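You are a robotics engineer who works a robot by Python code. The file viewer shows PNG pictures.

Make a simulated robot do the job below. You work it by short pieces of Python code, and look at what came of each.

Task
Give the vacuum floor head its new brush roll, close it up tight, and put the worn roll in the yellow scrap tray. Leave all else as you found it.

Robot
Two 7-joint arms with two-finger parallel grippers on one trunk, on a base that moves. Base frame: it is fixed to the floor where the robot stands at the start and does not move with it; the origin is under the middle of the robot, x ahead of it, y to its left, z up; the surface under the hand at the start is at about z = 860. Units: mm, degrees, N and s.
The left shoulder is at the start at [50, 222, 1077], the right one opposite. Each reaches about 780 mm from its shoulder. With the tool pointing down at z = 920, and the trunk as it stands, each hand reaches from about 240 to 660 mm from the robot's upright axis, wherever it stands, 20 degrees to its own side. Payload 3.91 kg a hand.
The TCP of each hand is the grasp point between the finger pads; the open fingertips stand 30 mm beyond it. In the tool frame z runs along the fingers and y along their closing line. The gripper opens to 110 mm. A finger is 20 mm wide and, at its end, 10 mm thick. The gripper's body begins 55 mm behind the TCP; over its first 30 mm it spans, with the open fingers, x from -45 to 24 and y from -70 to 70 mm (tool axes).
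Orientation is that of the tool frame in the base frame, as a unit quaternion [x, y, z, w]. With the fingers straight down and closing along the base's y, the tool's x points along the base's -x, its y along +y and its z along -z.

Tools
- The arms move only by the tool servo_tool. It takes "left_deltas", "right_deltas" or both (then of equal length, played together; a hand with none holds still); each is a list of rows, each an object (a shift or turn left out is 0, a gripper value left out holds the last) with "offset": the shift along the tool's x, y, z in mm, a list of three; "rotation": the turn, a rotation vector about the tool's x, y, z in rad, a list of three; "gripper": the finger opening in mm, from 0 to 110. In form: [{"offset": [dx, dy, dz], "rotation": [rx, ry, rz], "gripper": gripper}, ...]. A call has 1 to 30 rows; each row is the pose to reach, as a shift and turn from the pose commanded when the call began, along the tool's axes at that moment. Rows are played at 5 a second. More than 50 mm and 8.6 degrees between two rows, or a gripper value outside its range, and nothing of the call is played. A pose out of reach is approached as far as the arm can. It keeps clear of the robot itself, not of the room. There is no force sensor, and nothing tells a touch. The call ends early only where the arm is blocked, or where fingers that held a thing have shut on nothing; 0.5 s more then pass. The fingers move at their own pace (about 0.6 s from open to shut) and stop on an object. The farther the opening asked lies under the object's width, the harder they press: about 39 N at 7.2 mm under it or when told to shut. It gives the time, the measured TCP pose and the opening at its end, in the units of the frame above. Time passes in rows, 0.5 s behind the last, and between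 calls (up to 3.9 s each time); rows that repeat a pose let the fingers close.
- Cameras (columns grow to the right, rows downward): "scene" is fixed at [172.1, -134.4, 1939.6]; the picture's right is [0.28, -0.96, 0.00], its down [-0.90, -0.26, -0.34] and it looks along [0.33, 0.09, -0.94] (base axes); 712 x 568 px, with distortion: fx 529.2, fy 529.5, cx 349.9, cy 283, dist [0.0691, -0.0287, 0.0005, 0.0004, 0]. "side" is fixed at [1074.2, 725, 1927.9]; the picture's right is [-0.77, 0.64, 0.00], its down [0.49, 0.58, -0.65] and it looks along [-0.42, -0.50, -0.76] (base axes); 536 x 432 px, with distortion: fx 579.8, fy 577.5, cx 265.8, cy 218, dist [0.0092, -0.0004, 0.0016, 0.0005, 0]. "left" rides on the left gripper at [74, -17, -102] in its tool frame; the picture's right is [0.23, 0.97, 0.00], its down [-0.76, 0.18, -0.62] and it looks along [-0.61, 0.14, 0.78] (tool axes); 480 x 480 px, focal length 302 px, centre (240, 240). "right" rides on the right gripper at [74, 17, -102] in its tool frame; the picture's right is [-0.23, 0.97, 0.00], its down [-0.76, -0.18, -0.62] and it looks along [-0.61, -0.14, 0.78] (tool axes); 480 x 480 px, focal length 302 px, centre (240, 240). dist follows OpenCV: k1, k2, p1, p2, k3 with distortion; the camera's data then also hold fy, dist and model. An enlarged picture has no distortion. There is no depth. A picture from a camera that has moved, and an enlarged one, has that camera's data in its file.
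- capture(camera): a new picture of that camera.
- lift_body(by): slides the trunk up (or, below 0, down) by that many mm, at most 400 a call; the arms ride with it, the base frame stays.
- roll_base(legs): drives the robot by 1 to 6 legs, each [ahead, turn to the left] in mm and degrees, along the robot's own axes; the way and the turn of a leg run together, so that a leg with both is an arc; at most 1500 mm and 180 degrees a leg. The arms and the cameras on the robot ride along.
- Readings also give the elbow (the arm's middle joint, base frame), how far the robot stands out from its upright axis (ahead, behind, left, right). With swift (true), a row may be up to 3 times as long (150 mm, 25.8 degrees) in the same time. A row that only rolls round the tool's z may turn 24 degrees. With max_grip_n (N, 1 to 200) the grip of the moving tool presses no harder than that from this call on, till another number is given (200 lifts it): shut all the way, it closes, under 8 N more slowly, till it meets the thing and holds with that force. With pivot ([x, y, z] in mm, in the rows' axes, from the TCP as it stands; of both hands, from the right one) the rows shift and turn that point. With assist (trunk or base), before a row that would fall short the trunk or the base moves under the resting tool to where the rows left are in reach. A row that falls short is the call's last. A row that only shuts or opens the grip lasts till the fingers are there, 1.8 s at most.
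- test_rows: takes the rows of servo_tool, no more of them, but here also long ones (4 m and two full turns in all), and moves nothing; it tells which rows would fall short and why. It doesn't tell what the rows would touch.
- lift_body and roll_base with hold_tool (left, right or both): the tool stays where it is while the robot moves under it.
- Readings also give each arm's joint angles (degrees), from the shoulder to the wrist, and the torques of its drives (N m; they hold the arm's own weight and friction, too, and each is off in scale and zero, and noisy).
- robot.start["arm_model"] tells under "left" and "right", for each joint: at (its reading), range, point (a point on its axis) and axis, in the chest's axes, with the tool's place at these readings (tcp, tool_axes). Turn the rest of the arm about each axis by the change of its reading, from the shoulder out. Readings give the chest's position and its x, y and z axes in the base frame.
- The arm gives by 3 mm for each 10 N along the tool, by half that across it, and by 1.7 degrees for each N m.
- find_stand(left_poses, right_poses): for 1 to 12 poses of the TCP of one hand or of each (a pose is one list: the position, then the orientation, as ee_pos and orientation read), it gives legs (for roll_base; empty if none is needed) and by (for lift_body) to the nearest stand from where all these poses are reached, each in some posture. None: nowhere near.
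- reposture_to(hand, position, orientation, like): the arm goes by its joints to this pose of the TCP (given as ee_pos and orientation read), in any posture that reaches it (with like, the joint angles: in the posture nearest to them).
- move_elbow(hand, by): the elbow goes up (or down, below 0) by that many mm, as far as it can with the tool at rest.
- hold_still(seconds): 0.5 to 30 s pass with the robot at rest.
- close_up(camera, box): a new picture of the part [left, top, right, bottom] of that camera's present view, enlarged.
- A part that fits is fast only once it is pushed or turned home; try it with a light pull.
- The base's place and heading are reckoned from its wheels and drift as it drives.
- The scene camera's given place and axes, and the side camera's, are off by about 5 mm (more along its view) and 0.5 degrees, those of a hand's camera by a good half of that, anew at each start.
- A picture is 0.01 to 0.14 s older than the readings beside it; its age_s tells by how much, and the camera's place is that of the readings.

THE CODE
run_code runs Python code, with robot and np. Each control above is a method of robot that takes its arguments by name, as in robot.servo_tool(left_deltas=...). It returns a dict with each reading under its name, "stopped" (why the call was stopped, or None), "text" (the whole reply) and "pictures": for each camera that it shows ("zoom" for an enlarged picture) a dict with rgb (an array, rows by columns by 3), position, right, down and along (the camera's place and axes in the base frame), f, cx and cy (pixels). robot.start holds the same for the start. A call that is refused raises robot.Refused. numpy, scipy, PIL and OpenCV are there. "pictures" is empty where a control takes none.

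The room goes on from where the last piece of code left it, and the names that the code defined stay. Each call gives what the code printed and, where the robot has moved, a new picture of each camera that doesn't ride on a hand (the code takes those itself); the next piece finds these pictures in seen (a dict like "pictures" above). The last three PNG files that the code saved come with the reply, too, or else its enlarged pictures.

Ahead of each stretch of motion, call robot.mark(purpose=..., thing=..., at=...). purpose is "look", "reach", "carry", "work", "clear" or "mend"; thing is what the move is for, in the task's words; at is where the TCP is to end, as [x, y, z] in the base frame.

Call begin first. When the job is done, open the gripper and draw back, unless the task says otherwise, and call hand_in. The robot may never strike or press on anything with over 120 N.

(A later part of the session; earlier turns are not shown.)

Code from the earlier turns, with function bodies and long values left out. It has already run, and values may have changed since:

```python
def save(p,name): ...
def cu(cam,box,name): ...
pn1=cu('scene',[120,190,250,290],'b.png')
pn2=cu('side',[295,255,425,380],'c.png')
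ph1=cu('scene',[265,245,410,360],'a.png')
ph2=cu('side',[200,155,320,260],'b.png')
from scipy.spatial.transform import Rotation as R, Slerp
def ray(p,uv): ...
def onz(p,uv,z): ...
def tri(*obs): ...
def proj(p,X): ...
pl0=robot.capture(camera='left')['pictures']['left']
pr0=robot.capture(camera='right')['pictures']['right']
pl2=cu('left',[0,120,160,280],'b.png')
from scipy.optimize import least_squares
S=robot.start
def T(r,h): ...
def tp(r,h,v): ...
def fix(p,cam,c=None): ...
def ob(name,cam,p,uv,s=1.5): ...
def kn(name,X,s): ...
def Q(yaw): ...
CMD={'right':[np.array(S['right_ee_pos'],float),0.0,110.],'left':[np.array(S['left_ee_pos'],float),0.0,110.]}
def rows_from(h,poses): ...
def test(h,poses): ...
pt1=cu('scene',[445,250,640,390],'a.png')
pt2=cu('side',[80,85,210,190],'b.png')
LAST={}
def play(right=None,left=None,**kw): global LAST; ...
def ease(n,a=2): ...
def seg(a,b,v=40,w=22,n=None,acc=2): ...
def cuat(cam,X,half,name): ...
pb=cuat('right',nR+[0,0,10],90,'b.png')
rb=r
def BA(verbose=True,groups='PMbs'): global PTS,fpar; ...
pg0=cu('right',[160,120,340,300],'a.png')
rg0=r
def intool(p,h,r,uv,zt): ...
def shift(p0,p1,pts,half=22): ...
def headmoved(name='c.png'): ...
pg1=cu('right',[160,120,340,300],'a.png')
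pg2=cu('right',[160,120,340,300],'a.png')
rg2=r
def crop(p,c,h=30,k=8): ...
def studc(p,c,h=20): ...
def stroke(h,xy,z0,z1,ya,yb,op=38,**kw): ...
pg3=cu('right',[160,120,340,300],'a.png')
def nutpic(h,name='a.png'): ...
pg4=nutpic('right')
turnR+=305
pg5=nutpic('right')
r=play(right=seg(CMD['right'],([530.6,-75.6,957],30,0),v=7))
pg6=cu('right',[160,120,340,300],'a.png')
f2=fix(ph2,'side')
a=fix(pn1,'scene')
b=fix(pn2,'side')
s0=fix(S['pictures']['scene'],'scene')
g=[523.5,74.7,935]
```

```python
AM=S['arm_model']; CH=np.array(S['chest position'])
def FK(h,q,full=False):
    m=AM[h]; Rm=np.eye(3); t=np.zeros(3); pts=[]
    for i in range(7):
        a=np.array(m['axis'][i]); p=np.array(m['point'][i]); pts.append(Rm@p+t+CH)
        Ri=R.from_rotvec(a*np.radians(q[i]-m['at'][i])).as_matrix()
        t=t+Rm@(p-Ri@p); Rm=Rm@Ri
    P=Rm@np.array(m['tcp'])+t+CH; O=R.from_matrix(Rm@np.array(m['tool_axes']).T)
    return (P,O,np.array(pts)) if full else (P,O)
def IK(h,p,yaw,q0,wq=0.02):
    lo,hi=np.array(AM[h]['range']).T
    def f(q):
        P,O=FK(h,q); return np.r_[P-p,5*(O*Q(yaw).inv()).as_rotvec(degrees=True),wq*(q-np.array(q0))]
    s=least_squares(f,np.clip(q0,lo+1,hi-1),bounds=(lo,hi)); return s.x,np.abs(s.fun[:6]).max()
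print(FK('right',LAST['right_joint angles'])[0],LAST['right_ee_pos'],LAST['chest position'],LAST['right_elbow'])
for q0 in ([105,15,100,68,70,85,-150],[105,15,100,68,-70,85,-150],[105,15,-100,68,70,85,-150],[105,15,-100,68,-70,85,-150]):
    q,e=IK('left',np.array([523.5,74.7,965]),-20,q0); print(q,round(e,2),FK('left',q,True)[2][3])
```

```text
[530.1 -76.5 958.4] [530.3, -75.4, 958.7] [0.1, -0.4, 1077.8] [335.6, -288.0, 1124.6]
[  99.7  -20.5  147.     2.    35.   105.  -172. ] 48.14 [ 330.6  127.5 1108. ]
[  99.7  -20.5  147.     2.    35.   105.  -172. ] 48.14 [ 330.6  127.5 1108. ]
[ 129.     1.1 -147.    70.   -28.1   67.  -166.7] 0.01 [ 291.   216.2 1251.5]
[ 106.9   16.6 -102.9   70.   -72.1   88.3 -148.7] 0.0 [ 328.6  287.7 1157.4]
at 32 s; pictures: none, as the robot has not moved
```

```python
from scipy.interpolate import PchipInterpolator
def path(h,wps,v=38,w=8.3,rad=25,start=None,slow=None):
    """rounded polyline through waypoints (pos,yaw,grip); eased ends"""
    W=[start or CMD[h]]+list(wps)
    A=np.array([np.r_[np.array(p,float),y*v/w] for p,y,g in W])
    L=np.maximum(np.linalg.norm(np.diff(A[:,:3],axis=0),axis=1),np.abs(np.diff(A[:,3])))
    D=[A[0]];G=[W[1][2]]
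    for i in range(1,len(A)):
        if i<len(A)-1:
            rr=min(rad,L[i-1]/2,L[i]/2); a=A[i]+(A[i-1]-A[i])*rr/L[i-1]; b=A[i]+(A[i+1]-A[i])*rr/L[i]
            for t in np.linspace(0,1,9): D.append((1-t)**2*a+2*t*(1-t)*A[i]+t*t*b); G.append(W[i][2] if t<=.5 else W[i+1][2])
        else: D.append(A[i]); G.append(W[i][2])
    D=np.array(D); s=np.r_[0,np.cumsum(np.maximum(np.linalg.norm(np.diff(D[:,:3],axis=0),axis=1),np.abs(np.diff(D[:,3])))+1e-9)]
    n=1
    while True:
        k=np.arange(1,n+1); vv=np.minimum(1,np.minimum((k-.3)/2.5,(k[::-1]-.5)/(slow or 3)))
        if s[-1]*vv.max()/vv.sum()<=v*vv.max(): break
        n+=1
    out=[]
    for x in np.cumsum(vv)/vv.sum()*s[-1]:
        a=np.array([np.interp(x,s,D[:,j]) for j in range(4)]); out.append((a[:3],a[3]*w/v,G[min(len(G)-1,np.searchsorted(s,x))]))
    return out
spotR=np.array([478,-196,892.0])
ps=path('right',[([478,-196,957],-10,0),(spotR,-20,0)])
print(len(ps)); r=play(right=ps)
pg7=cu('right',[160,120,340,300],'a.png')
cuat('side',spotR+[0,0,-20],45,'b.png')
qa=np.array(S['left_joint angles']); qb,e=IK('left',np.array([523.5,74.7,1000]),-20,[107,16.6,-103,70,-72,88,-149]); print(qb)
for t in np.linspace(0,1,9):
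    P,O,pts=FK('left',qa+(qb-qa)*t,True); print(P,O.apply([0,0,10]),pts[3])
```

```text
9
right t 34.3 pos [ 477.3 -197.1  892.6] err [-0.7 -1.1  0.6] rot err [-0.11, 0.02, 0.19] yaw -20.0 grip 24.6 
   q [96.5, 42.4, -97.7, 94.0, -85.5, 86.5, -109.0] tq [13.22, 0.32, 5.58, 0.39, -0.02, 0.1, -0.02]
[ 110.    15.8 -101.6   67.5  -70.    92.  -149.9]
[ 313.6  252.  1107.9] [ -0.   0. -10.] [ 101.4  445.2 1267.3]
[ 328.5  329.2 1110.7] [ 1.1 -2.3 -9.7] [  57.9  488.6 1209.4]
[ 344.4  377.3 1079.4] [ 1.7 -4.4 -8.8] [  49.3  513.7 1136.7]
[ 376.   378.6 1031.7] [ 1.6 -6.2 -7.7] [  78.1  518.2 1069.1]
[419.7 331.7 991.4] [ 0.7 -7.2 -6.9] [ 136.5  501.8 1025.1]
[459.6 252.7 971.1] [-0.7 -7.2 -6.9] [ 208.1  466.4 1016.3]
[485.1 168.2 967.4] [-1.8 -6.  -7.8] [ 273.6  415.1 1044.7]
[501.6 104.3 974.5] [-1.7 -3.4 -9.2] [ 315.9  352.5 1101.9]
[ 523.5   74.7 1000. ] [  0.  -0. -10.] [ 324.7  283.4 1173. ]
at 34 s; pictures: scene, side, a.png, b.png
```

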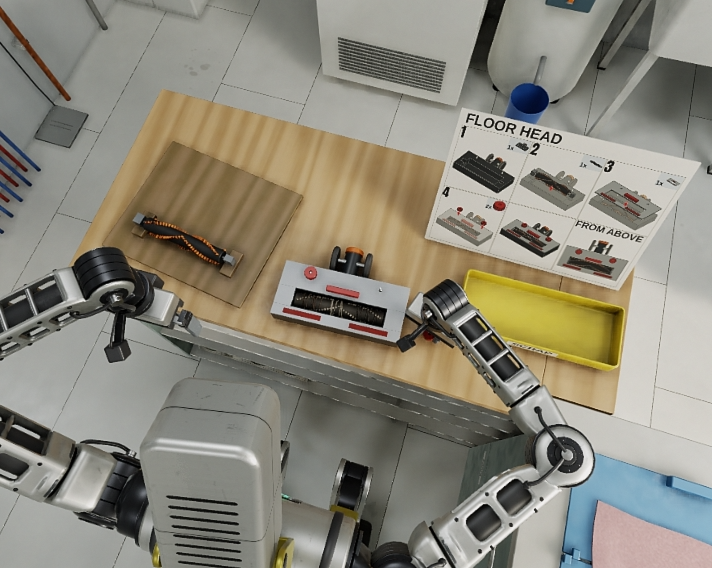

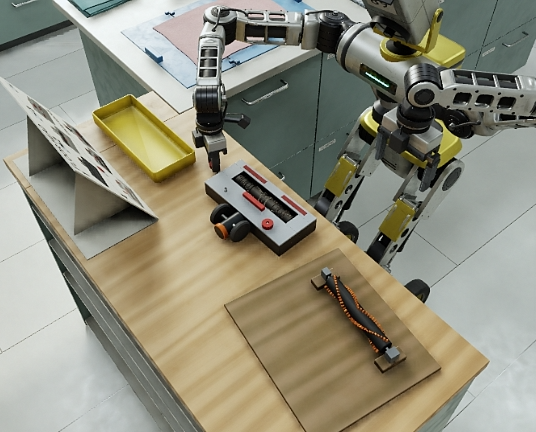

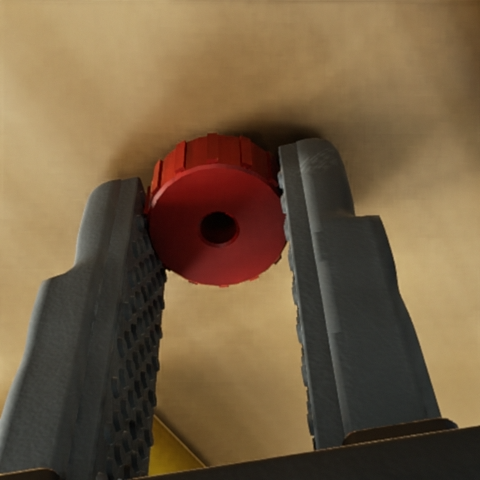

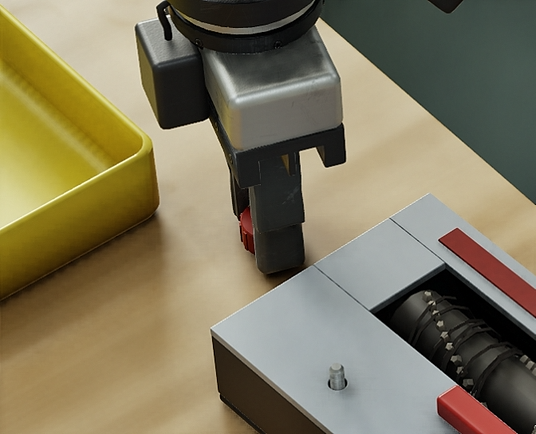

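```python
robot.mark(purpose='clear',thing='right thumb nut',at=[470,-280,985])
ps=[(spotR,-20,46)]+path('right',[([478,-196,960],-25,46),([470,-280,985],-88,46)])
pl_=CMD['left']
r=play(right=ps,left=[(pl_[0],pl_[1],46)])
qb,e=IK('left',np.array([515,80,1045]),-20,[112,16,-100,66,-68,96,-149]); print(qb)
for t in np.linspace(0.4,1,7):
    P,O,pts=FK('left',qa+(qb-qa)*t,True); print(P,min((P+O.apply([x,y,30]))[2] for x in(-10,10) for y in (-35,35)))
robot.mark(purpose='reach',thing='left thumb nut of the floor head',at=[523.5,74.7,934])
r=robot.reposture_to(hand='left',position=[515,80,1045],orientation=Q(-20).as_quat().tolist(),like=qb.tolist()); print(r['text']); LAST=r; rl0=r
CMD['left']=[np.array([515,80,1045.]),-20,46]
pl4=robot.capture(camera='left')['pictures']['left']; save(pl4,'a.png')
pl5=cu('left',[0,0,300,300],'b.png')
pl6=cu('left',[160,0,400,240],'c.png')
```

```text
right t 37.8 pos [ 468.  -280.5  986.1] err [-2.  -0.5  1.1] rot err [0.09, -0.24, -0.06] yaw -88.0 grip 45.6 
   q [107.2, 53.1, -95.6, 92.8, -79.4, 97.4, -52.0] tq [11.64, -1.72, 5.76, -0.96, -0.06, 0.06, -0.04]
left t 37.8 pos [ 313.8  252.8 1108.3] err [0. 0. 0.] rot err [-0.11, 0.0, 0.0] yaw 0.0 grip 46.0 
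   q [-11.0, 128.8, 40.9, 115.7, -44.8, 93.2, -134.9] tq [6.57, 5.42, 4.6, -3.94, -0.02, 0.05, -0.07]
[ 113.9   16.2  -99.3   66.5  -68.    97.1 -150.2]
[ 379.6  375.1 1036.5] 990.1423254625297
[ 415.4  336.  1010.2] 963.2702002284551
[449.  276.3 997.4] 950.4296543317291
[473.7 208.9 996.8] 950.1028431119491
[ 489.1  147.7 1003.9] 959.0305208407677
[ 500.8  103.2 1018. ] 978.0655722885592
[ 515.   80. 1045.] 1014.9998774646356
time: 43.1
left_ee_pos: [515.4, 80.2, 1045.8]
left_orientation: [0.174, 0.985, 0.001, 0.0]
left_gripper_width: 46.0
left_joint angles: [112.6, 16.3, -96.9, 66.7, -69.8, 98.2, -149.7]
left_joint torques: [15.49, 0.73, 5.62, -1.73, 0.04, -0.05, -0.04]
left_elbow: [320.4, 288.5, 1186.8]
right_ee_pos: [468.5, -280.3, 986.1]
right_orientation: [0.695, 0.719, 0.002, 0.001]
right_gripper_width: 45.6
right_joint angles: [108.5, 53.0, -97.4, 92.7, -78.7, 96.6, -52.3]
right_joint torques: [11.47, -0.99, 5.71, -0.05, 0.04, 0.07, -0.04]
right_elbow: [237.3, -449.1, 1138.1]
trunk travel left (down, up): [-319.0, 163.0]
robot x, y, heading: [-1.7, -0.6, -0.0]
stands out: [563.0, 293.0, 354.0, 513.0]
chest position: [0.6, -0.2, 1077.3]
chest axes: [[1.0, 0.0, 0.0], [0.0, 1.0, 0.0], [0.0, 0.0, 1.0]]
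at 43 s; pictures: scene, side, a.png, b.png, c.png
```

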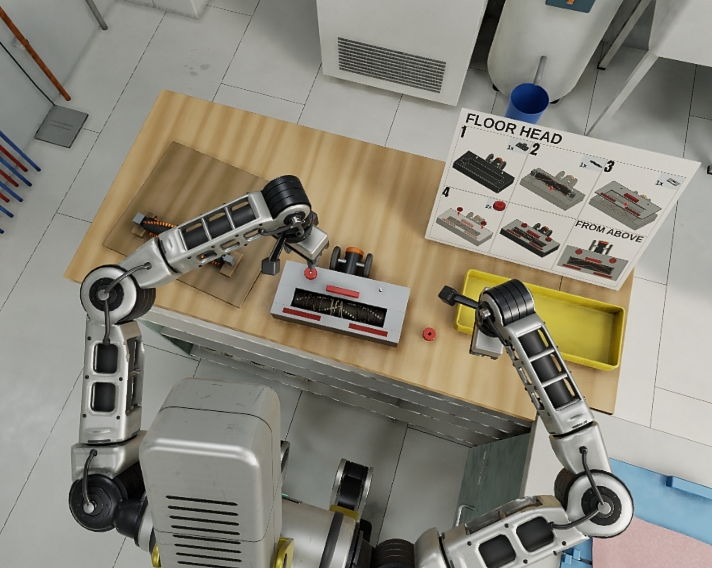

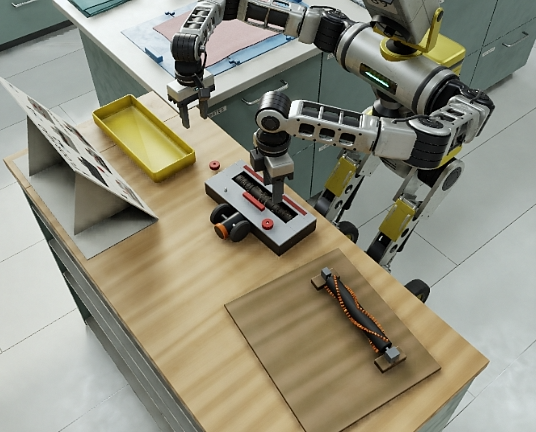

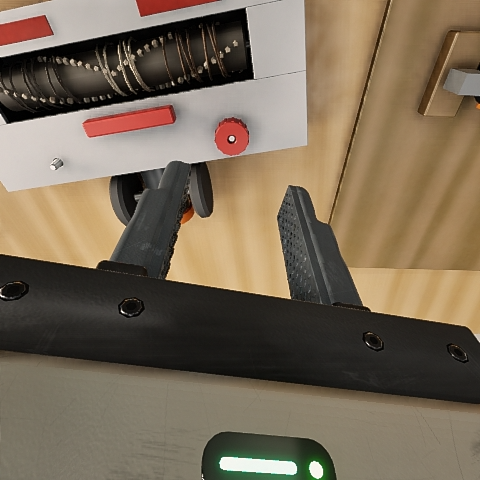

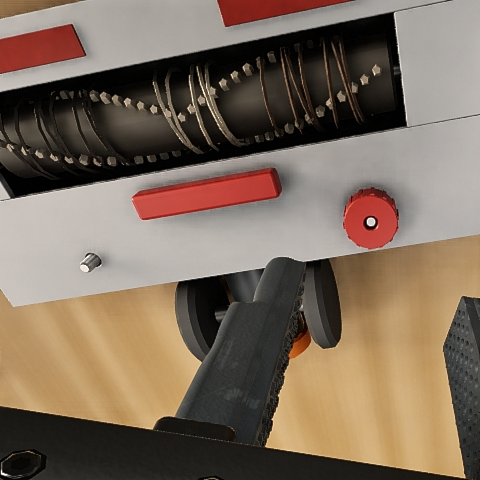

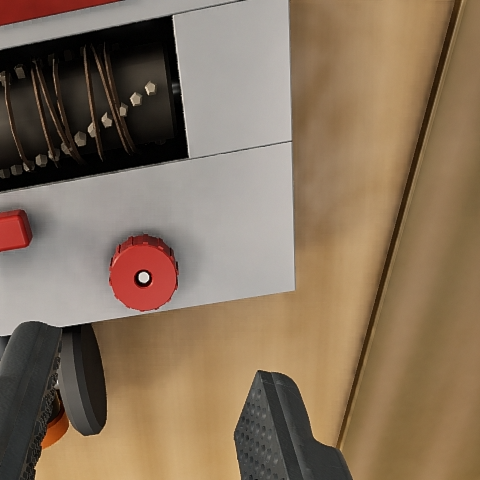

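```python
sd1=cu('scene',[265,235,410,355],'a.png'); se1=cu('side',[200,155,320,260],'b.png')
f6=fix(pl6,'left');f5=fix(pl5,'left')
print(onz(f6,(143.7,278.5),914),onz(f6,(295,291),902),onz(f6,(189,158),902),onz(f6,(176,14),902),onz(f5,(13,307),902),onz(f5,(85,267),912.5))
pl7=cu('left',[380,20,480,120],'c.png')
```

```text
[522.8  74.6 914. ] [539.7 134.9 902. ] [485.5  96.1 902. ] [443.9  95.7 902. ] [ 549.8 -134.2  902. ] [528.  -74.3 912.5]
at 43 s; pictures: a.png, b.png, c.png
```

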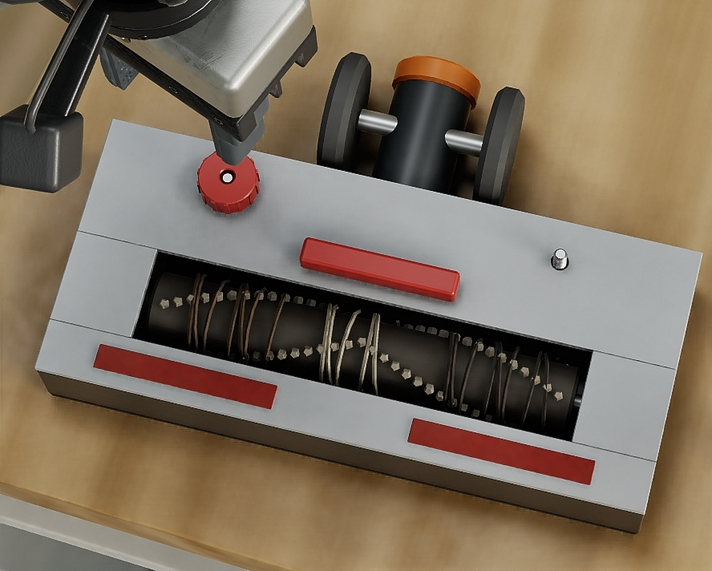

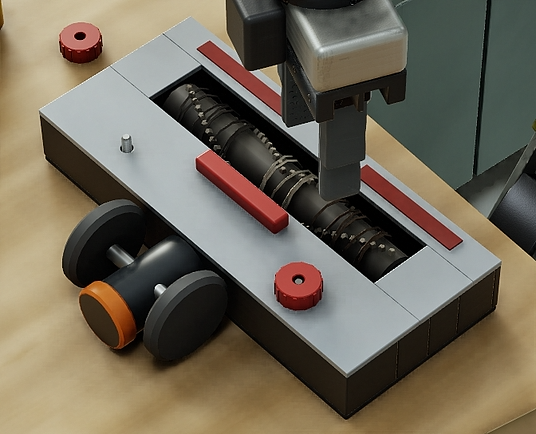

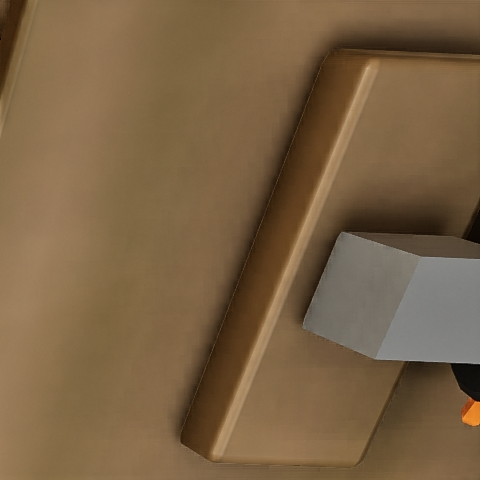

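```python
gL=np.array([523.0,74.6,934.0])
test('left',[(gL,-30,46),(gL,100,46),(gL,200,46)]+[(gL,y,46) for y in range(250,331,10)])
ps=path('left',[([523,74.6,975],-28,46),(gL,-30,46)],slow=4)+[(gL,-30,46),(gL,-30,0)]
r=play(left=ps); rh0=r
ph0=cu('left',[140,120,320,300],'a.png')
print(proj(fix(ph0,'left'),tp(r,'left',[0,0,20.5])))
pn0=nutpic('left','b.png')
headmoved();
```

```text
left hand would fall short: row 12 (row 12: joint 3, 7 at its end (1 is at the shoulder); short by 2.0 mm and 12.0 degrees; another posture of the arm reaches the last pose; with assist the robot looks for a place from which the rows are in reach)
left t 45.1 pos [522.3  75.6 934.1] err [-0.7  1.   0.1] rot err [0.11, -0.03, -0.02] yaw -30 grip 24.7 
   q [101.7, 17.6, -100.0, 72.1, -77.6, 87.5, -156.9] tq [14.59, -0.02, 5.66, -1.23, 0.13, -0.16, -0.04]
[267.6 228. ]
head shift mm [[5.800000190734863, 21.299999237060547], [0.30000001192092896, 1.7999999523162842], [0.0, 1.5], [0.6000000238418579, 1.100000023841858], [0.699999988079071, 0.6000000238418579], [0.800000011920929, 0.10000000149011612], [0.8999999761581421, -0.0]]
at 45 s; pictures: scene, side, a.png, b.png, c.png
```

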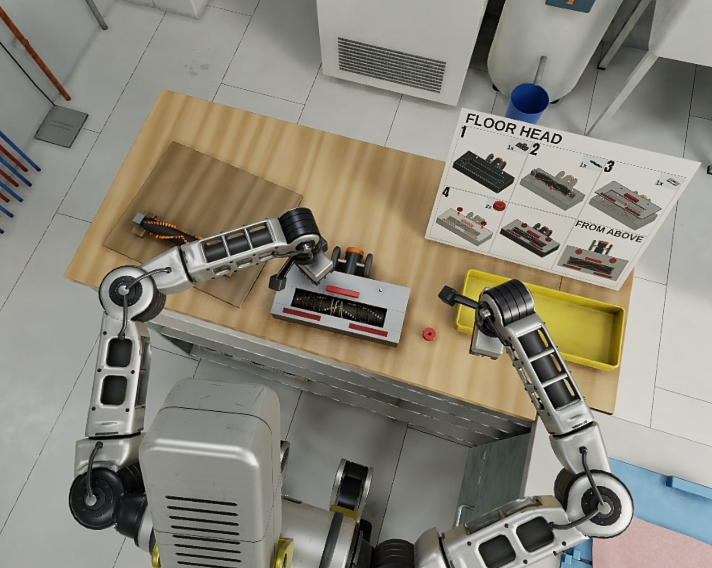

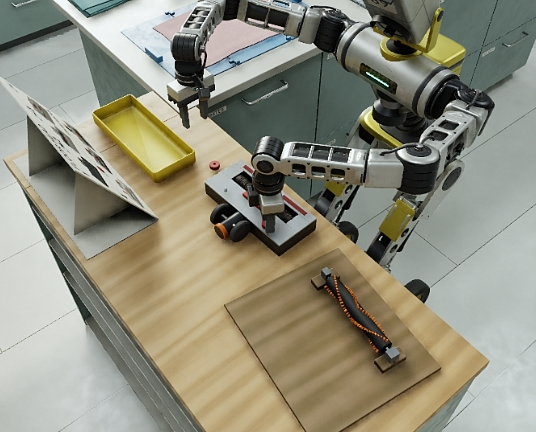

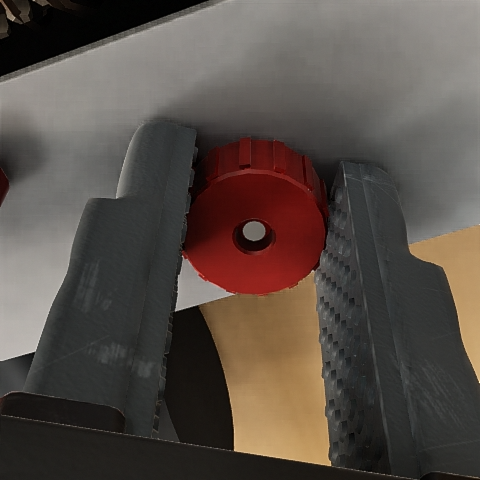

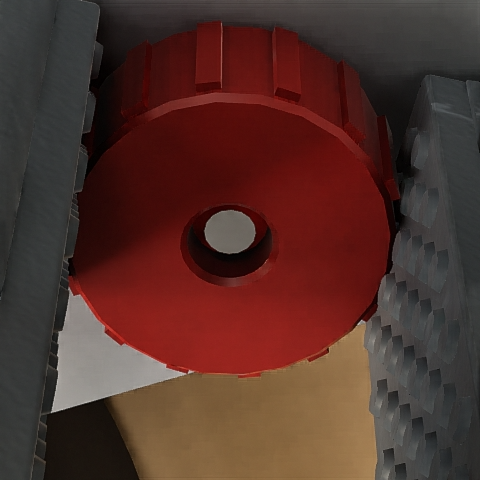

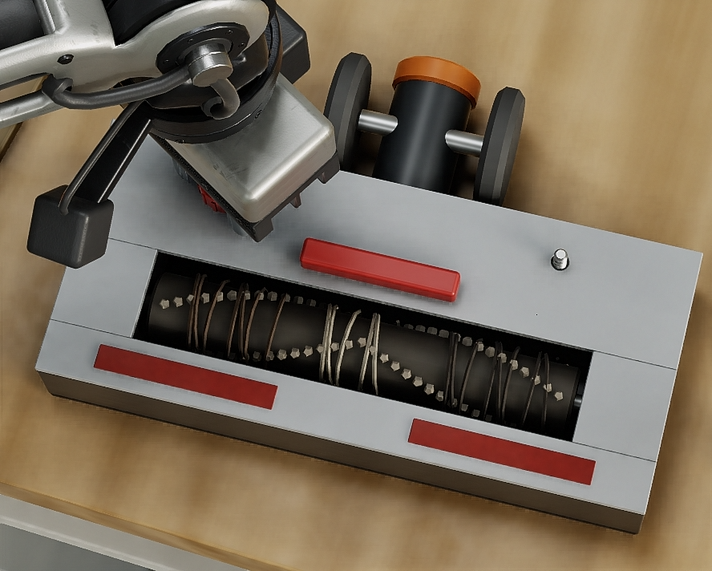

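```python
def camtool(p,h,r):
    P,q=T(r,h); return np.round(q.inv().apply(p['position']-P),2).tolist(),np.round(q.inv().apply(p['along']),4).tolist()
print(camtool(ph0,'left',rh0),camtool(pl6,'left',rl0),camtool(pl0,'left',S))
print(camtool(pg0,'right',rg0),camtool(pb,'right',rb),camtool(pr0,'right',S),camtool(pg2,'right',rg2))
c=robot.capture(camera='left'); print(c.keys()); print(camtool(c['pictures']['left'],'left',rh0))
print([((x,y),proj(fix(ph0,'left'),tp(rh0,'left',[x,y,29.8]))) for x in (9.8,) for y in (13.15,-13.15)])
print([((x,y),proj(fix(pg0,'right'),tp(rg0,'right',[x,y,29.8]))) for x in (9.8,) for y in (12.9,-12.9)])
print([((x,y),proj(fix(pl6,'left'),tp(rl0,'left',[x,y,29.8]))) for x in (9.8,-9.8) for y in (23.8,-23.8)])
```

```text
([73.93, -18.46, -103.0], [-0.6072, 0.1408, 0.782]) ([73.93, -16.96, -101.41], [-0.6068, 0.139, 0.7826]) ([72.7, -16.81, -102.97], [-0.6079, 0.1436, 0.7808])
([74.3, 16.79, -102.65], [-0.6072, -0.1414, 0.7818]) ([73.6, 17.19, -103.35], [-0.6061, -0.1436, 0.7823]) ([73.47, 17.45, -104.1], [-0.6077, -0.1425, 0.7813]) ([74.67, 17.12, -102.46], [-0.6043, -0.1413, 0.7842])
dict_keys(['stopped', 'text', 'taken', 'pictures'])
([73.93, -18.46, -103.0], [-0.6072, 0.1408, 0.782])
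[((9.8, 13.15), array([350.4, 169.5])), ((9.8, -13.15), array([207.2, 139.4]))]
[((9.8, 12.9), array([281.4, 152. ])), ((9.8, -12.9), array([144.2, 180.7]))]
[((9.8, 23.8), array([261. , 378.7])), ((9.8, -23.8), array([ 64.3, 337.1])), ((-9.8, 23.8), array([236.4, 443.9])), ((-9.8, -23.8), array([ 54. , 408.5]))]
at 45 s; pictures: none, as the robot has not moved
```

```python
def mount(h):
    s=1 if h=='right' else -1
    al=np.array([-0.6070,-0.1415*s,0.7820]); al/=np.linalg.norm(al); ri=np.cross(al,[0,0,1]); ri/=np.linalg.norm(ri); 
    if ri[1]<0: ri=-ri
    dn=np.cross(al,ri); return np.array([73.8,17.2*s,-102.4]),np.array([ri,dn,al]).T
def toolpose(p,h):
    o,M=mount(h); Mw=np.array([p['right'],p['down'],p['along']]).T; q=R.from_matrix(Mw@M.T); return p['position']-q.apply(o),q
print(mount('right')[1].T.round(3).tolist())
for p,c,y in ((pr0,S['right_ee_pos'],0),(pb,[529.8,-74,965],-270),(pg0,[529.9,-75.5,934.2],-270),(pg1,[530.8,-75.6,934.2],-250),(pg2,[530.6,-75.6,935.4],30),(pg3,[530.6,-75.6,936.8],30),(pg4,[530.6,-75.6,938.2],30),(pg5,[530.6,-75.6,939.4],30),(pg6,[530.6,-75.6,957],30),(pg7,spotR,-20)):
    P,q=toolpose(p,'right'); print(P-c,np.round((q*Q(y).inv()).as_rotvec(degrees=True),2).tolist())
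for p,c,y in ((pl0,S['left_ee_pos'],0),(pl6,[515,80,1045],-20),(ph0,gL,-30)):
    P,q=toolpose(p,'left'); print('L',P-c,np.round((q*Q(y).inv()).as_rotvec(degrees=True),2).tolist())
```

```text
[[-0.227, 0.974, 0.0], [-0.762, -0.178, -0.623], [-0.607, -0.142, 0.782]]
[0.4 0.1 1.8] [0.01, -0.07, 0.01]
[0.4 0.2 1.2] [-0.05, 0.09, -0.1]
[ 1.4 -1.2  1. ] [0.02, 0.18, -0.02]
[ 0.4 -1.3  1.4] [-0.08, 0.13, -0.09]
[-0.  -1.3  0.3] [0.12, 0.12, -0.14]
[-1.2 -1.3  1.1] [-0.13, -0.01, -0.07]
[-0.4  0.1 -0.6] [-0.03, -0.06, 0.17]
[-0.2 -0.3  1.8] [0.02, -0.29, 0.19]
[ 0.  -0.4  1.2] [-0.16, -0.24, -0.15]
[-3.1 -1.8  2.5] [-0.09, -0.01, 0.13]
L [1.2 0.7 0.7] [-0.01, -0.08, 0.06]
L [ 0.2  0.2 -0.3] [-0.0, 0.05, -0.1]
L [-1.5 -0.1  0.7] [0.12, -0.04, -0.1]
at 45 s; pictures: none, as the robot has not moved
```

```python
robot.mark(purpose='work',thing='unscrew the left thumb nut',at=[523,74.6,939])
a=CMD['left']
ps=[(gL,-25,0),(gL,-16,0)]+seg((gL,-16,0),(gL+[0,0,1.0],275,0),w=23.5)
r=play(left=ps); turnL=305
pn_1=nutpic('left','a.png'); ph1_=cu('left',[140,120,320,300],'b.png')
headmoved();
```

```text
left t 48.8 pos [523.4  74.3 935.4] err [ 0.4 -0.3  0.4] rot err [-0.0, -0.0, 0.27] yaw 275.0 grip 24.7 
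   q [118.1, 10.3, -128.8, 72.0, -51.4, 71.2, 140.5] tq [15.81, 0.22, 4.93, -4.27, 0.01, -0.32, -0.04]
head shift mm [[-7.300000190734863, 29.700000762939453], [2.0999999046325684, 4.5], [2.0, 4.0], [2.799999952316284, 2.799999952316284], [3.0999999046325684, 1.7999999523162842], [3.5, 0.5], [3.5999999046325684, 0.20000000298023224]]
at 49 s; pictures: scene, side, a.png, b.png, c.png
```

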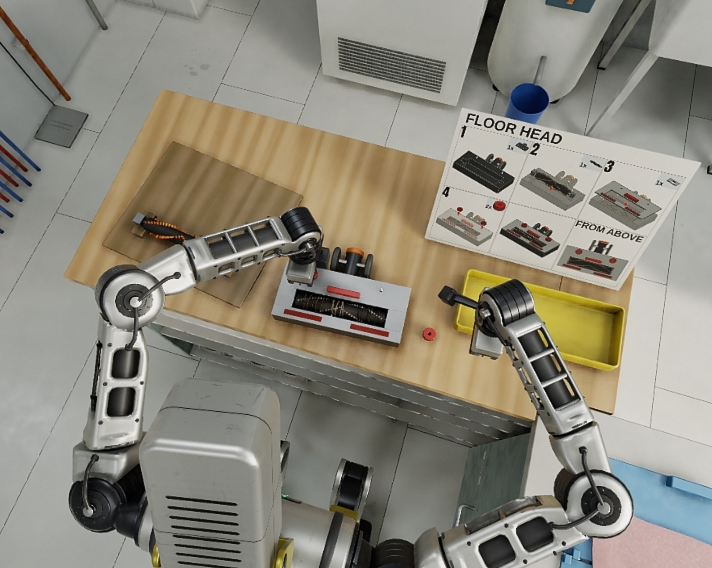

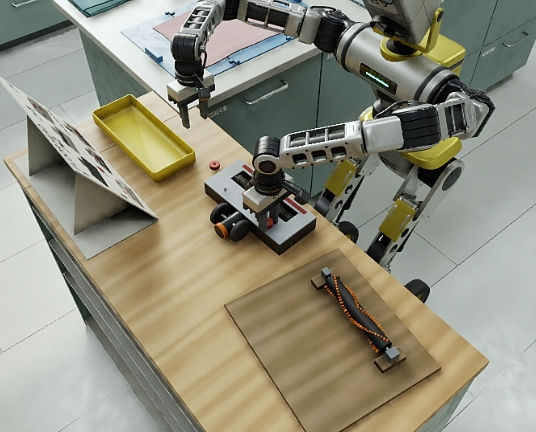

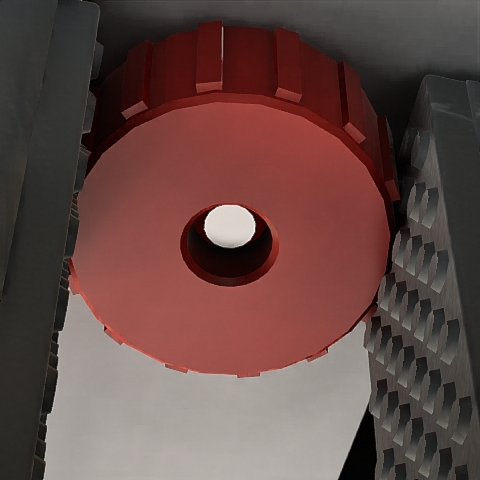

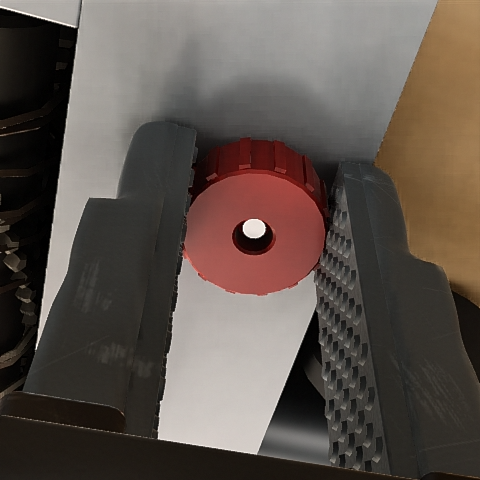

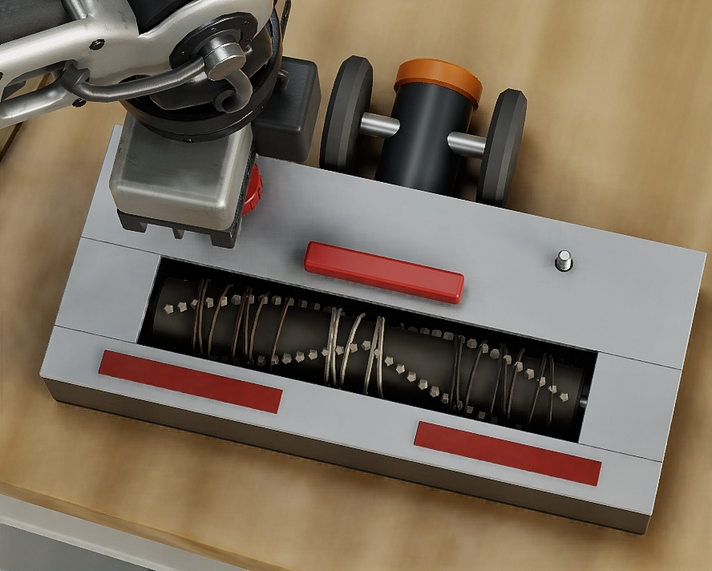

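```python
r=stroke('left',[523.2,72.8],934.6,935.6,-30,275); turnL+=305
pn_2=nutpic('left','a.png'); headmoved()
if not r['stopped']:
    r=stroke('left',[523.2,72.8],935.4,936.8,-30,275); turnL+=305
    pn_3=nutpic('left','b.png'); headmoved();
```

```text
left t 56.0 pos [523.4  71.  935. ] err [ 0.2 -1.8 -0.6] rot err [-0.25, 0.23, 0.11] yaw 275.0 grip 24.0 
   q [116.9, 11.1, -126.4, 71.6, -53.3, 72.7, 141.1] tq [15.37, 1.57, 4.19, -3.45, -0.12, 0.55, -0.12]
head shift mm [[-6.800000190734863, 26.100000381469727], [1.600000023841858, 4.5], [1.399999976158142, 3.9000000953674316], [2.299999952316284, 2.799999952316284], [2.5999999046325684, 1.7000000476837158], [3.0, 0.4000000059604645], [3.0999999046325684, 0.10000000149011612]]
left t 63.3 pos [522.7  71.8 936.6] err [-0.5 -1.  -0.2] rot err [-0.01, 0.16, 0.19] yaw 275.0 grip 24.7 
   q [116.6, 10.9, -126.0, 71.2, -53.8, 73.1, 141.3] tq [15.71, 0.69, 4.52, -3.39, 0.03, 0.23, 0.0]
head shift mm [[-6.0, 24.5], [2.0, 3.799999952316284], [1.7999999523162842, 3.299999952316284], [2.5999999046325684, 2.299999952316284], [2.799999952316284, 1.399999976158142], [3.0999999046325684, 0.30000001192092896], [3.299999952316284, 0.10000000149011612]]
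at 63 s; pictures: scene, side, a.png, b.png, c.png
```

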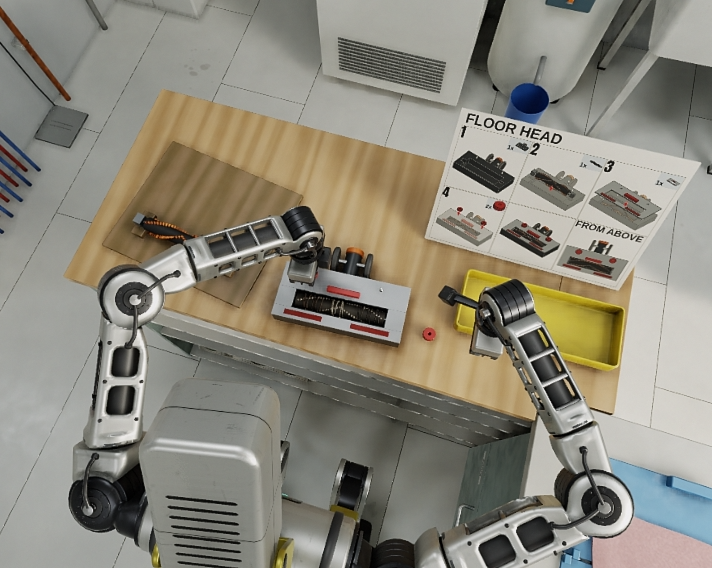

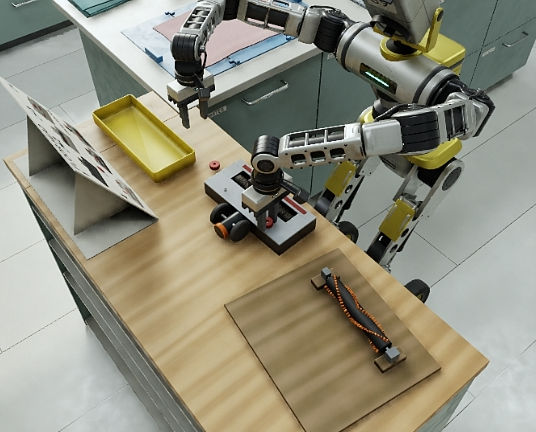

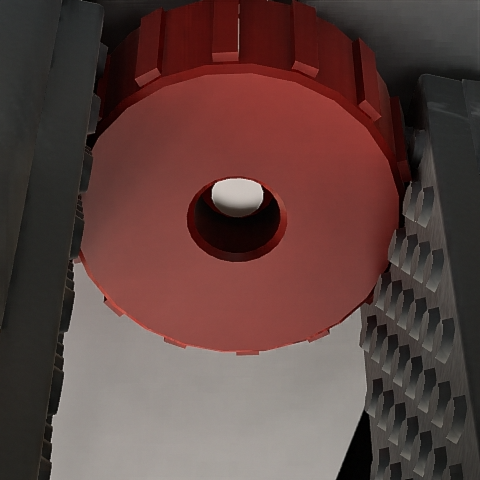

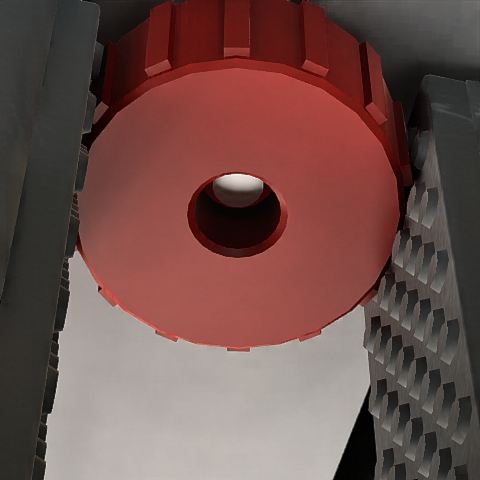

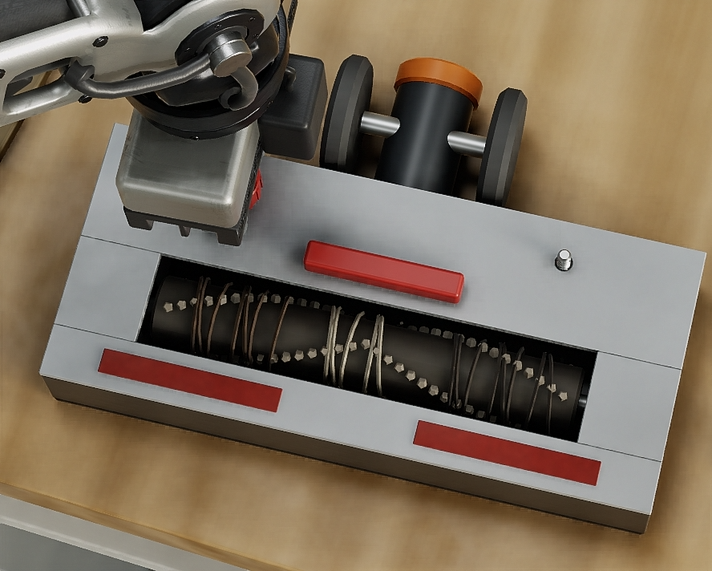

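```python
r=stroke('left',[523.1,72.9],936.4,939.4,-30,265); turnL+=295
pn_4=nutpic('left','a.png'); cuat('side',[523,73,915],45,'b.png'); headmoved();
```

```text
left t 70.5 pos [524.   73.  939.2] err [ 0.9  0.1 -0.2] rot err [0.15, -0.17, 0.06] yaw 265.0 grip 24.1 
   q [116.0, 11.6, -124.2, 71.5, -55.7, 74.2, 132.2] tq [16.26, 1.15, 5.38, -3.17, -0.05, -0.26, -0.02]
head shift mm [[-9.800000190734863, 38.400001525878906], [2.0, 4.900000095367432], [1.7000000476837158, 4.400000095367432], [2.5999999046325684, 3.0999999046325684], [2.9000000953674316, 1.899999976158142], [3.299999952316284, 0.4000000059604645], [3.5999999046325684, 0.10000000149011612]]
at 71 s; pictures: scene, side, a.png, b.png, c.png
```

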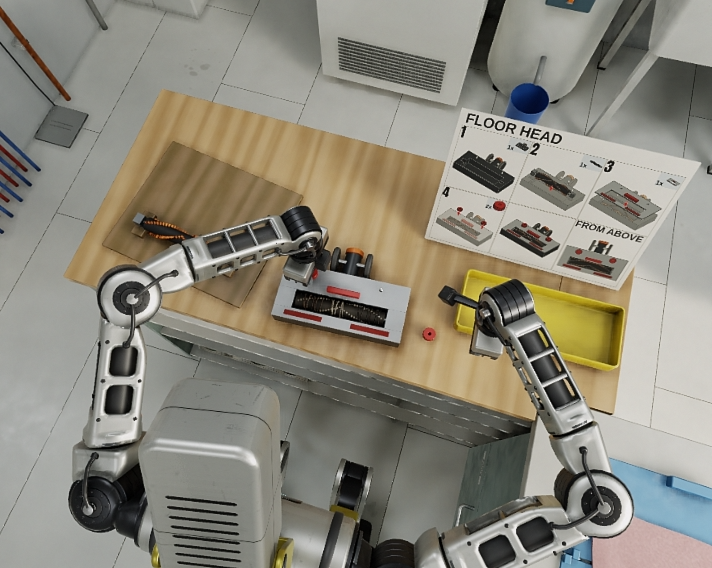

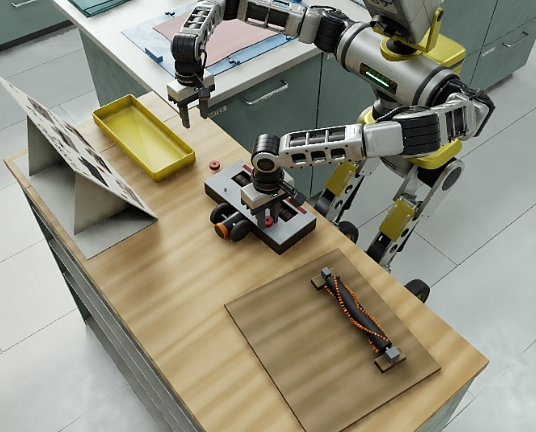

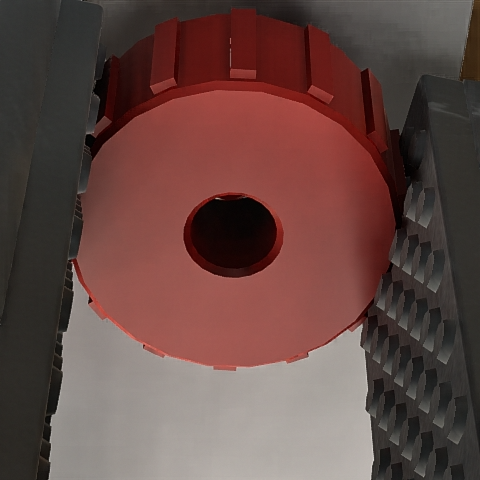

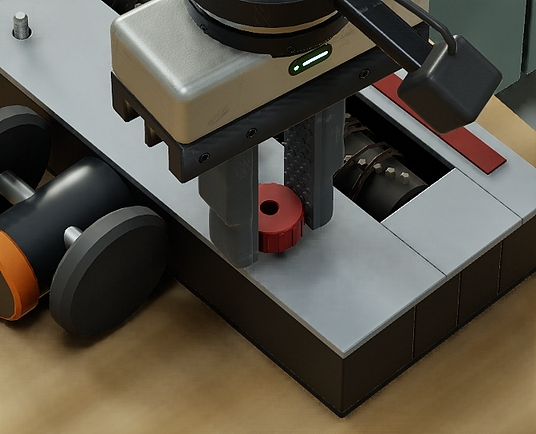

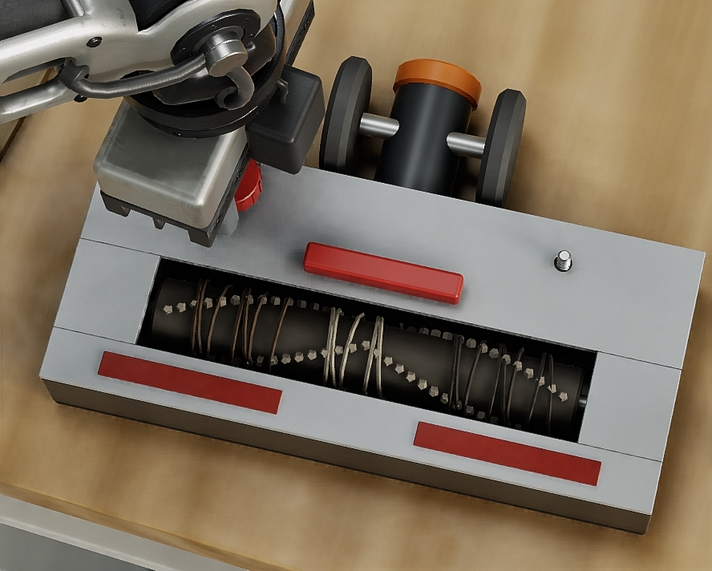

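```python
spotL=np.array([460,168,891.3])
robot.mark(purpose='carry',thing='left thumb nut to the bench beside the head',at=spotL.tolist())
ps=[([523.1,72.9,943],265,0),([523.1,72.9,950],265,0)]
ps+=path('left',[([523.1,72.9,966],265,0),([460,168,960],270,0),(spotL,272,0)],start=ps[-1],slow=4)
print(np.array([p for p,_,_ in ps]))
r=play(left=ps)
cu('left',[140,120,320,300],'a.png')
sd2=headmoved()
test('left',[([460,168,960],272,46),([503,15,960],273,46),([503,15,934],273,46),([503,15,985],273,46),([560,150,985],267,46),([600,295,985],261,46),([610,295,985],261,46),([620,295,975],261,46),([628,295,965],261,46),([628,295,900],261,46),([635,295,900],261,46),([640,295,900],261,46)])
for z in (965,900): print(IK('left',np.array([628,295,z]),261,[100,10,-100,25,-80,85,90]))
```

```text
[[523.1  72.9 943. ]
 [523.1  72.9 950. ]
 [522.9  73.1 960.5]
 [510.2  92.4 964.8]
 [489.4 123.7 962.8]
 [468.7 154.9 959.6]
 [460.  168.  933.7]
 [460.  168.  910.1]
 [460.  168.  896. ]
 [460.  168.  891.3]]
left t 73.0 pos [460.  168.2 891.9] err [0.  0.2 0.6] rot err [-0.08, 0.08, -0.22] yaw 272.0 grip 24.1 
   q [117.3, 33.4, -126.9, 98.1, -68.8, 67.5, 144.9] tq [13.69, -0.43, 5.99, -2.37, -0.01, 0.1, -0.1]
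head shift mm [[-0.10000000149011612, 4.099999904632568], [1.7999999523162842, 5.099999904632568], [1.899999976158142, 4.400000095367432], [2.5, 3.0999999046325684], [2.9000000953674316, 1.899999976158142], [3.299999952316284, 0.5], [3.5999999046325684, 0.10000000149011612]]
left hand would fall short: row 12 (row 12: the arm is stretched; short by 8.0 mm and 0.0 degrees; no clear posture reaches the last pose from here; it does with the base 100.0 mm ahead and 0.0 to the left; it does with the tool turned by [18.0, -24.0, 0.0] degrees about the base axes; with assist the robot looks for a place from which the rows are in reach)
(array([  98.4,   11.1, -100.7,    8. ,  -79.9,   96.8,   77.8]), np.float64(1.1288415161947114))
(array([  93.2,   17. , -101.2,   20.2,  -79.3,   89.4,   83.8]), np.float64(0.003997598453111095))
at 73 s; pictures: scene, side, a.png, c.png
```

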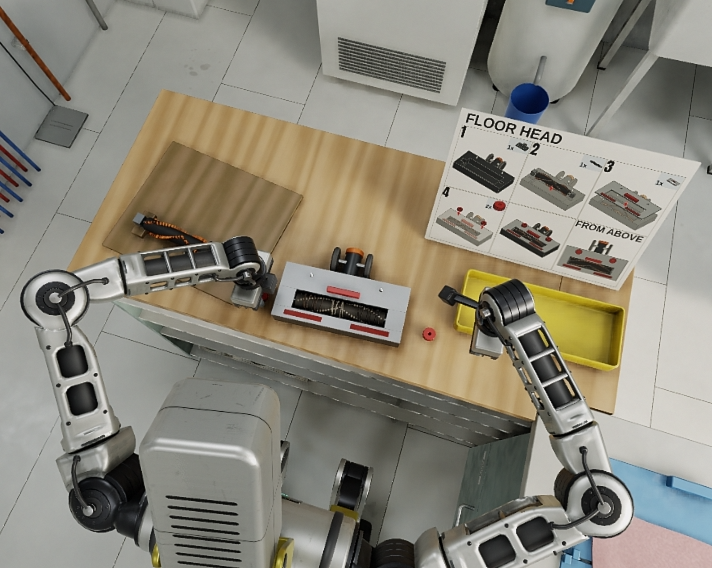

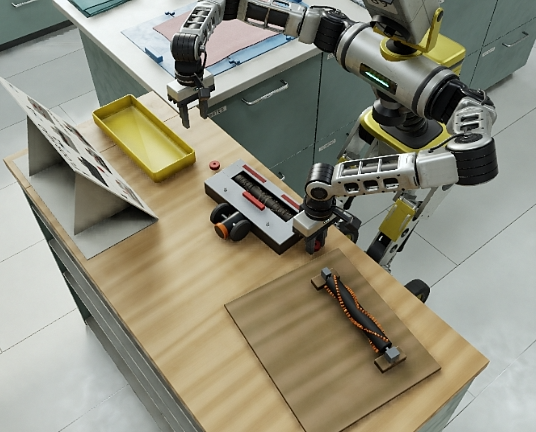

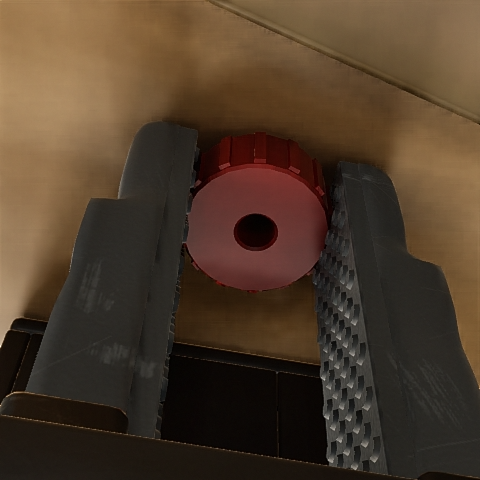

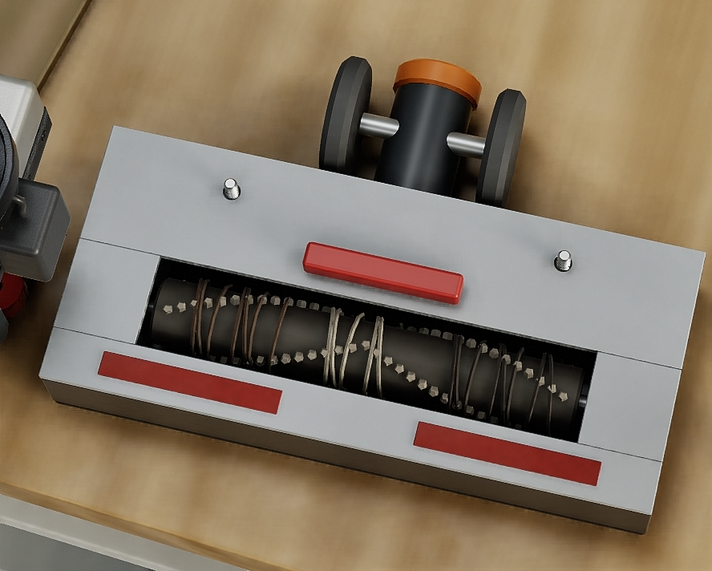

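```python
def headpose(p,uvs,z=902):
    f=fix(p,'scene'); X=np.array([onz(f,uv,z) for uv in uvs]) # fl fr nl nr
    d=(X[0]+X[2]-X[1]-X[3]); yaw=np.degrees(np.arctan2(-d[0],d[1])); return X.mean(0),yaw,X
c,yw,X=headpose(sd2,[(114,126),(705,253),(39,376),(651,514)]); print(c,yw,X)
f=fix(sd2,'scene'); Hh=np.array([onz(f,uv,912) for uv in ((308,242),(464,276),(459,298),(303,265))]); print(Hh,Hh.mean(0))
print('studs',onz(f,(229.5,183.5),912.5),onz(f,(563.5,256),912.5))
Rz=lambda a:R.from_euler('z',a,degrees=True)
hc=Hh.mean(0); gH=hc+Rz(yw).apply([0,14,0])+[1.0,0,0]; gH[2]=933.2; yH=270+yw; print(gH,yH)
robot.mark(purpose='clear',thing='left thumb nut',at=[460,168,960])
ps=[(spotL,272,38)]+path('left',[([460,168,972],272,38),(np.r_[gH[:2],970],yH,38),(gH,yH,38)],slow=4)
print(np.array([p for p,_,_ in ps]))
robot.mark(purpose='reach',thing='handle of the sole plate',at=gH.tolist())
r=play(left=ps)
pk0=robot.capture(camera='left')['pictures']['left']; save(pk0,'a.png')
pk1=cu('left',[120,0,420,300],'b.png'); cuat('side',[503,15,915],45,'c.png');
```

```text
[484.6  -4.2 902. ] 3.0965546485091044 [[ 537.1  133.4  902. ]
 [ 551.7 -135.3  902. ]
 [ 417.6  127.1  902. ]
 [ 432.1 -142.   902. ]]
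[[505.3  31.8 912. ]
 [509.  -37.8 912. ]
 [498.8 -38.5 912. ]
 [494.5  30.8 912. ]] [501.9  -3.4 912. ]
studs [521.6  73.  912.5] [529.6 -76.8 912.5]
[502.1  10.6 933.2] 273.0965546485091
[[460.  168.  891.3]
 [460.  168.  901.9]
 [460.  168.  927.7]
 [461.4 162.9 964.5]
 [470.6 128.2 971.5]
 [480.5  91.6 971. ]
 [490.3  54.9 970.6]
 [498.8  22.9 969.6]
 [502.1  10.6 952.2]
 [502.1  10.6 937.9]
 [502.1  10.6 933.2]]
left t 75.7 pos [502.7   9.9 935.6] err [ 0.6 -0.7  2.4] rot err [-0.08, 0.08, -0.18] yaw 273.1 grip 38.2 
   q [112.7, 5.5, -117.4, 70.2, -59.3, 76.2, 148.2] tq [13.44, 1.15, 4.65, -2.76, -0.13, -0.2, -0.03]
at 76 s; pictures: scene, side, a.png, b.png, c.png
```

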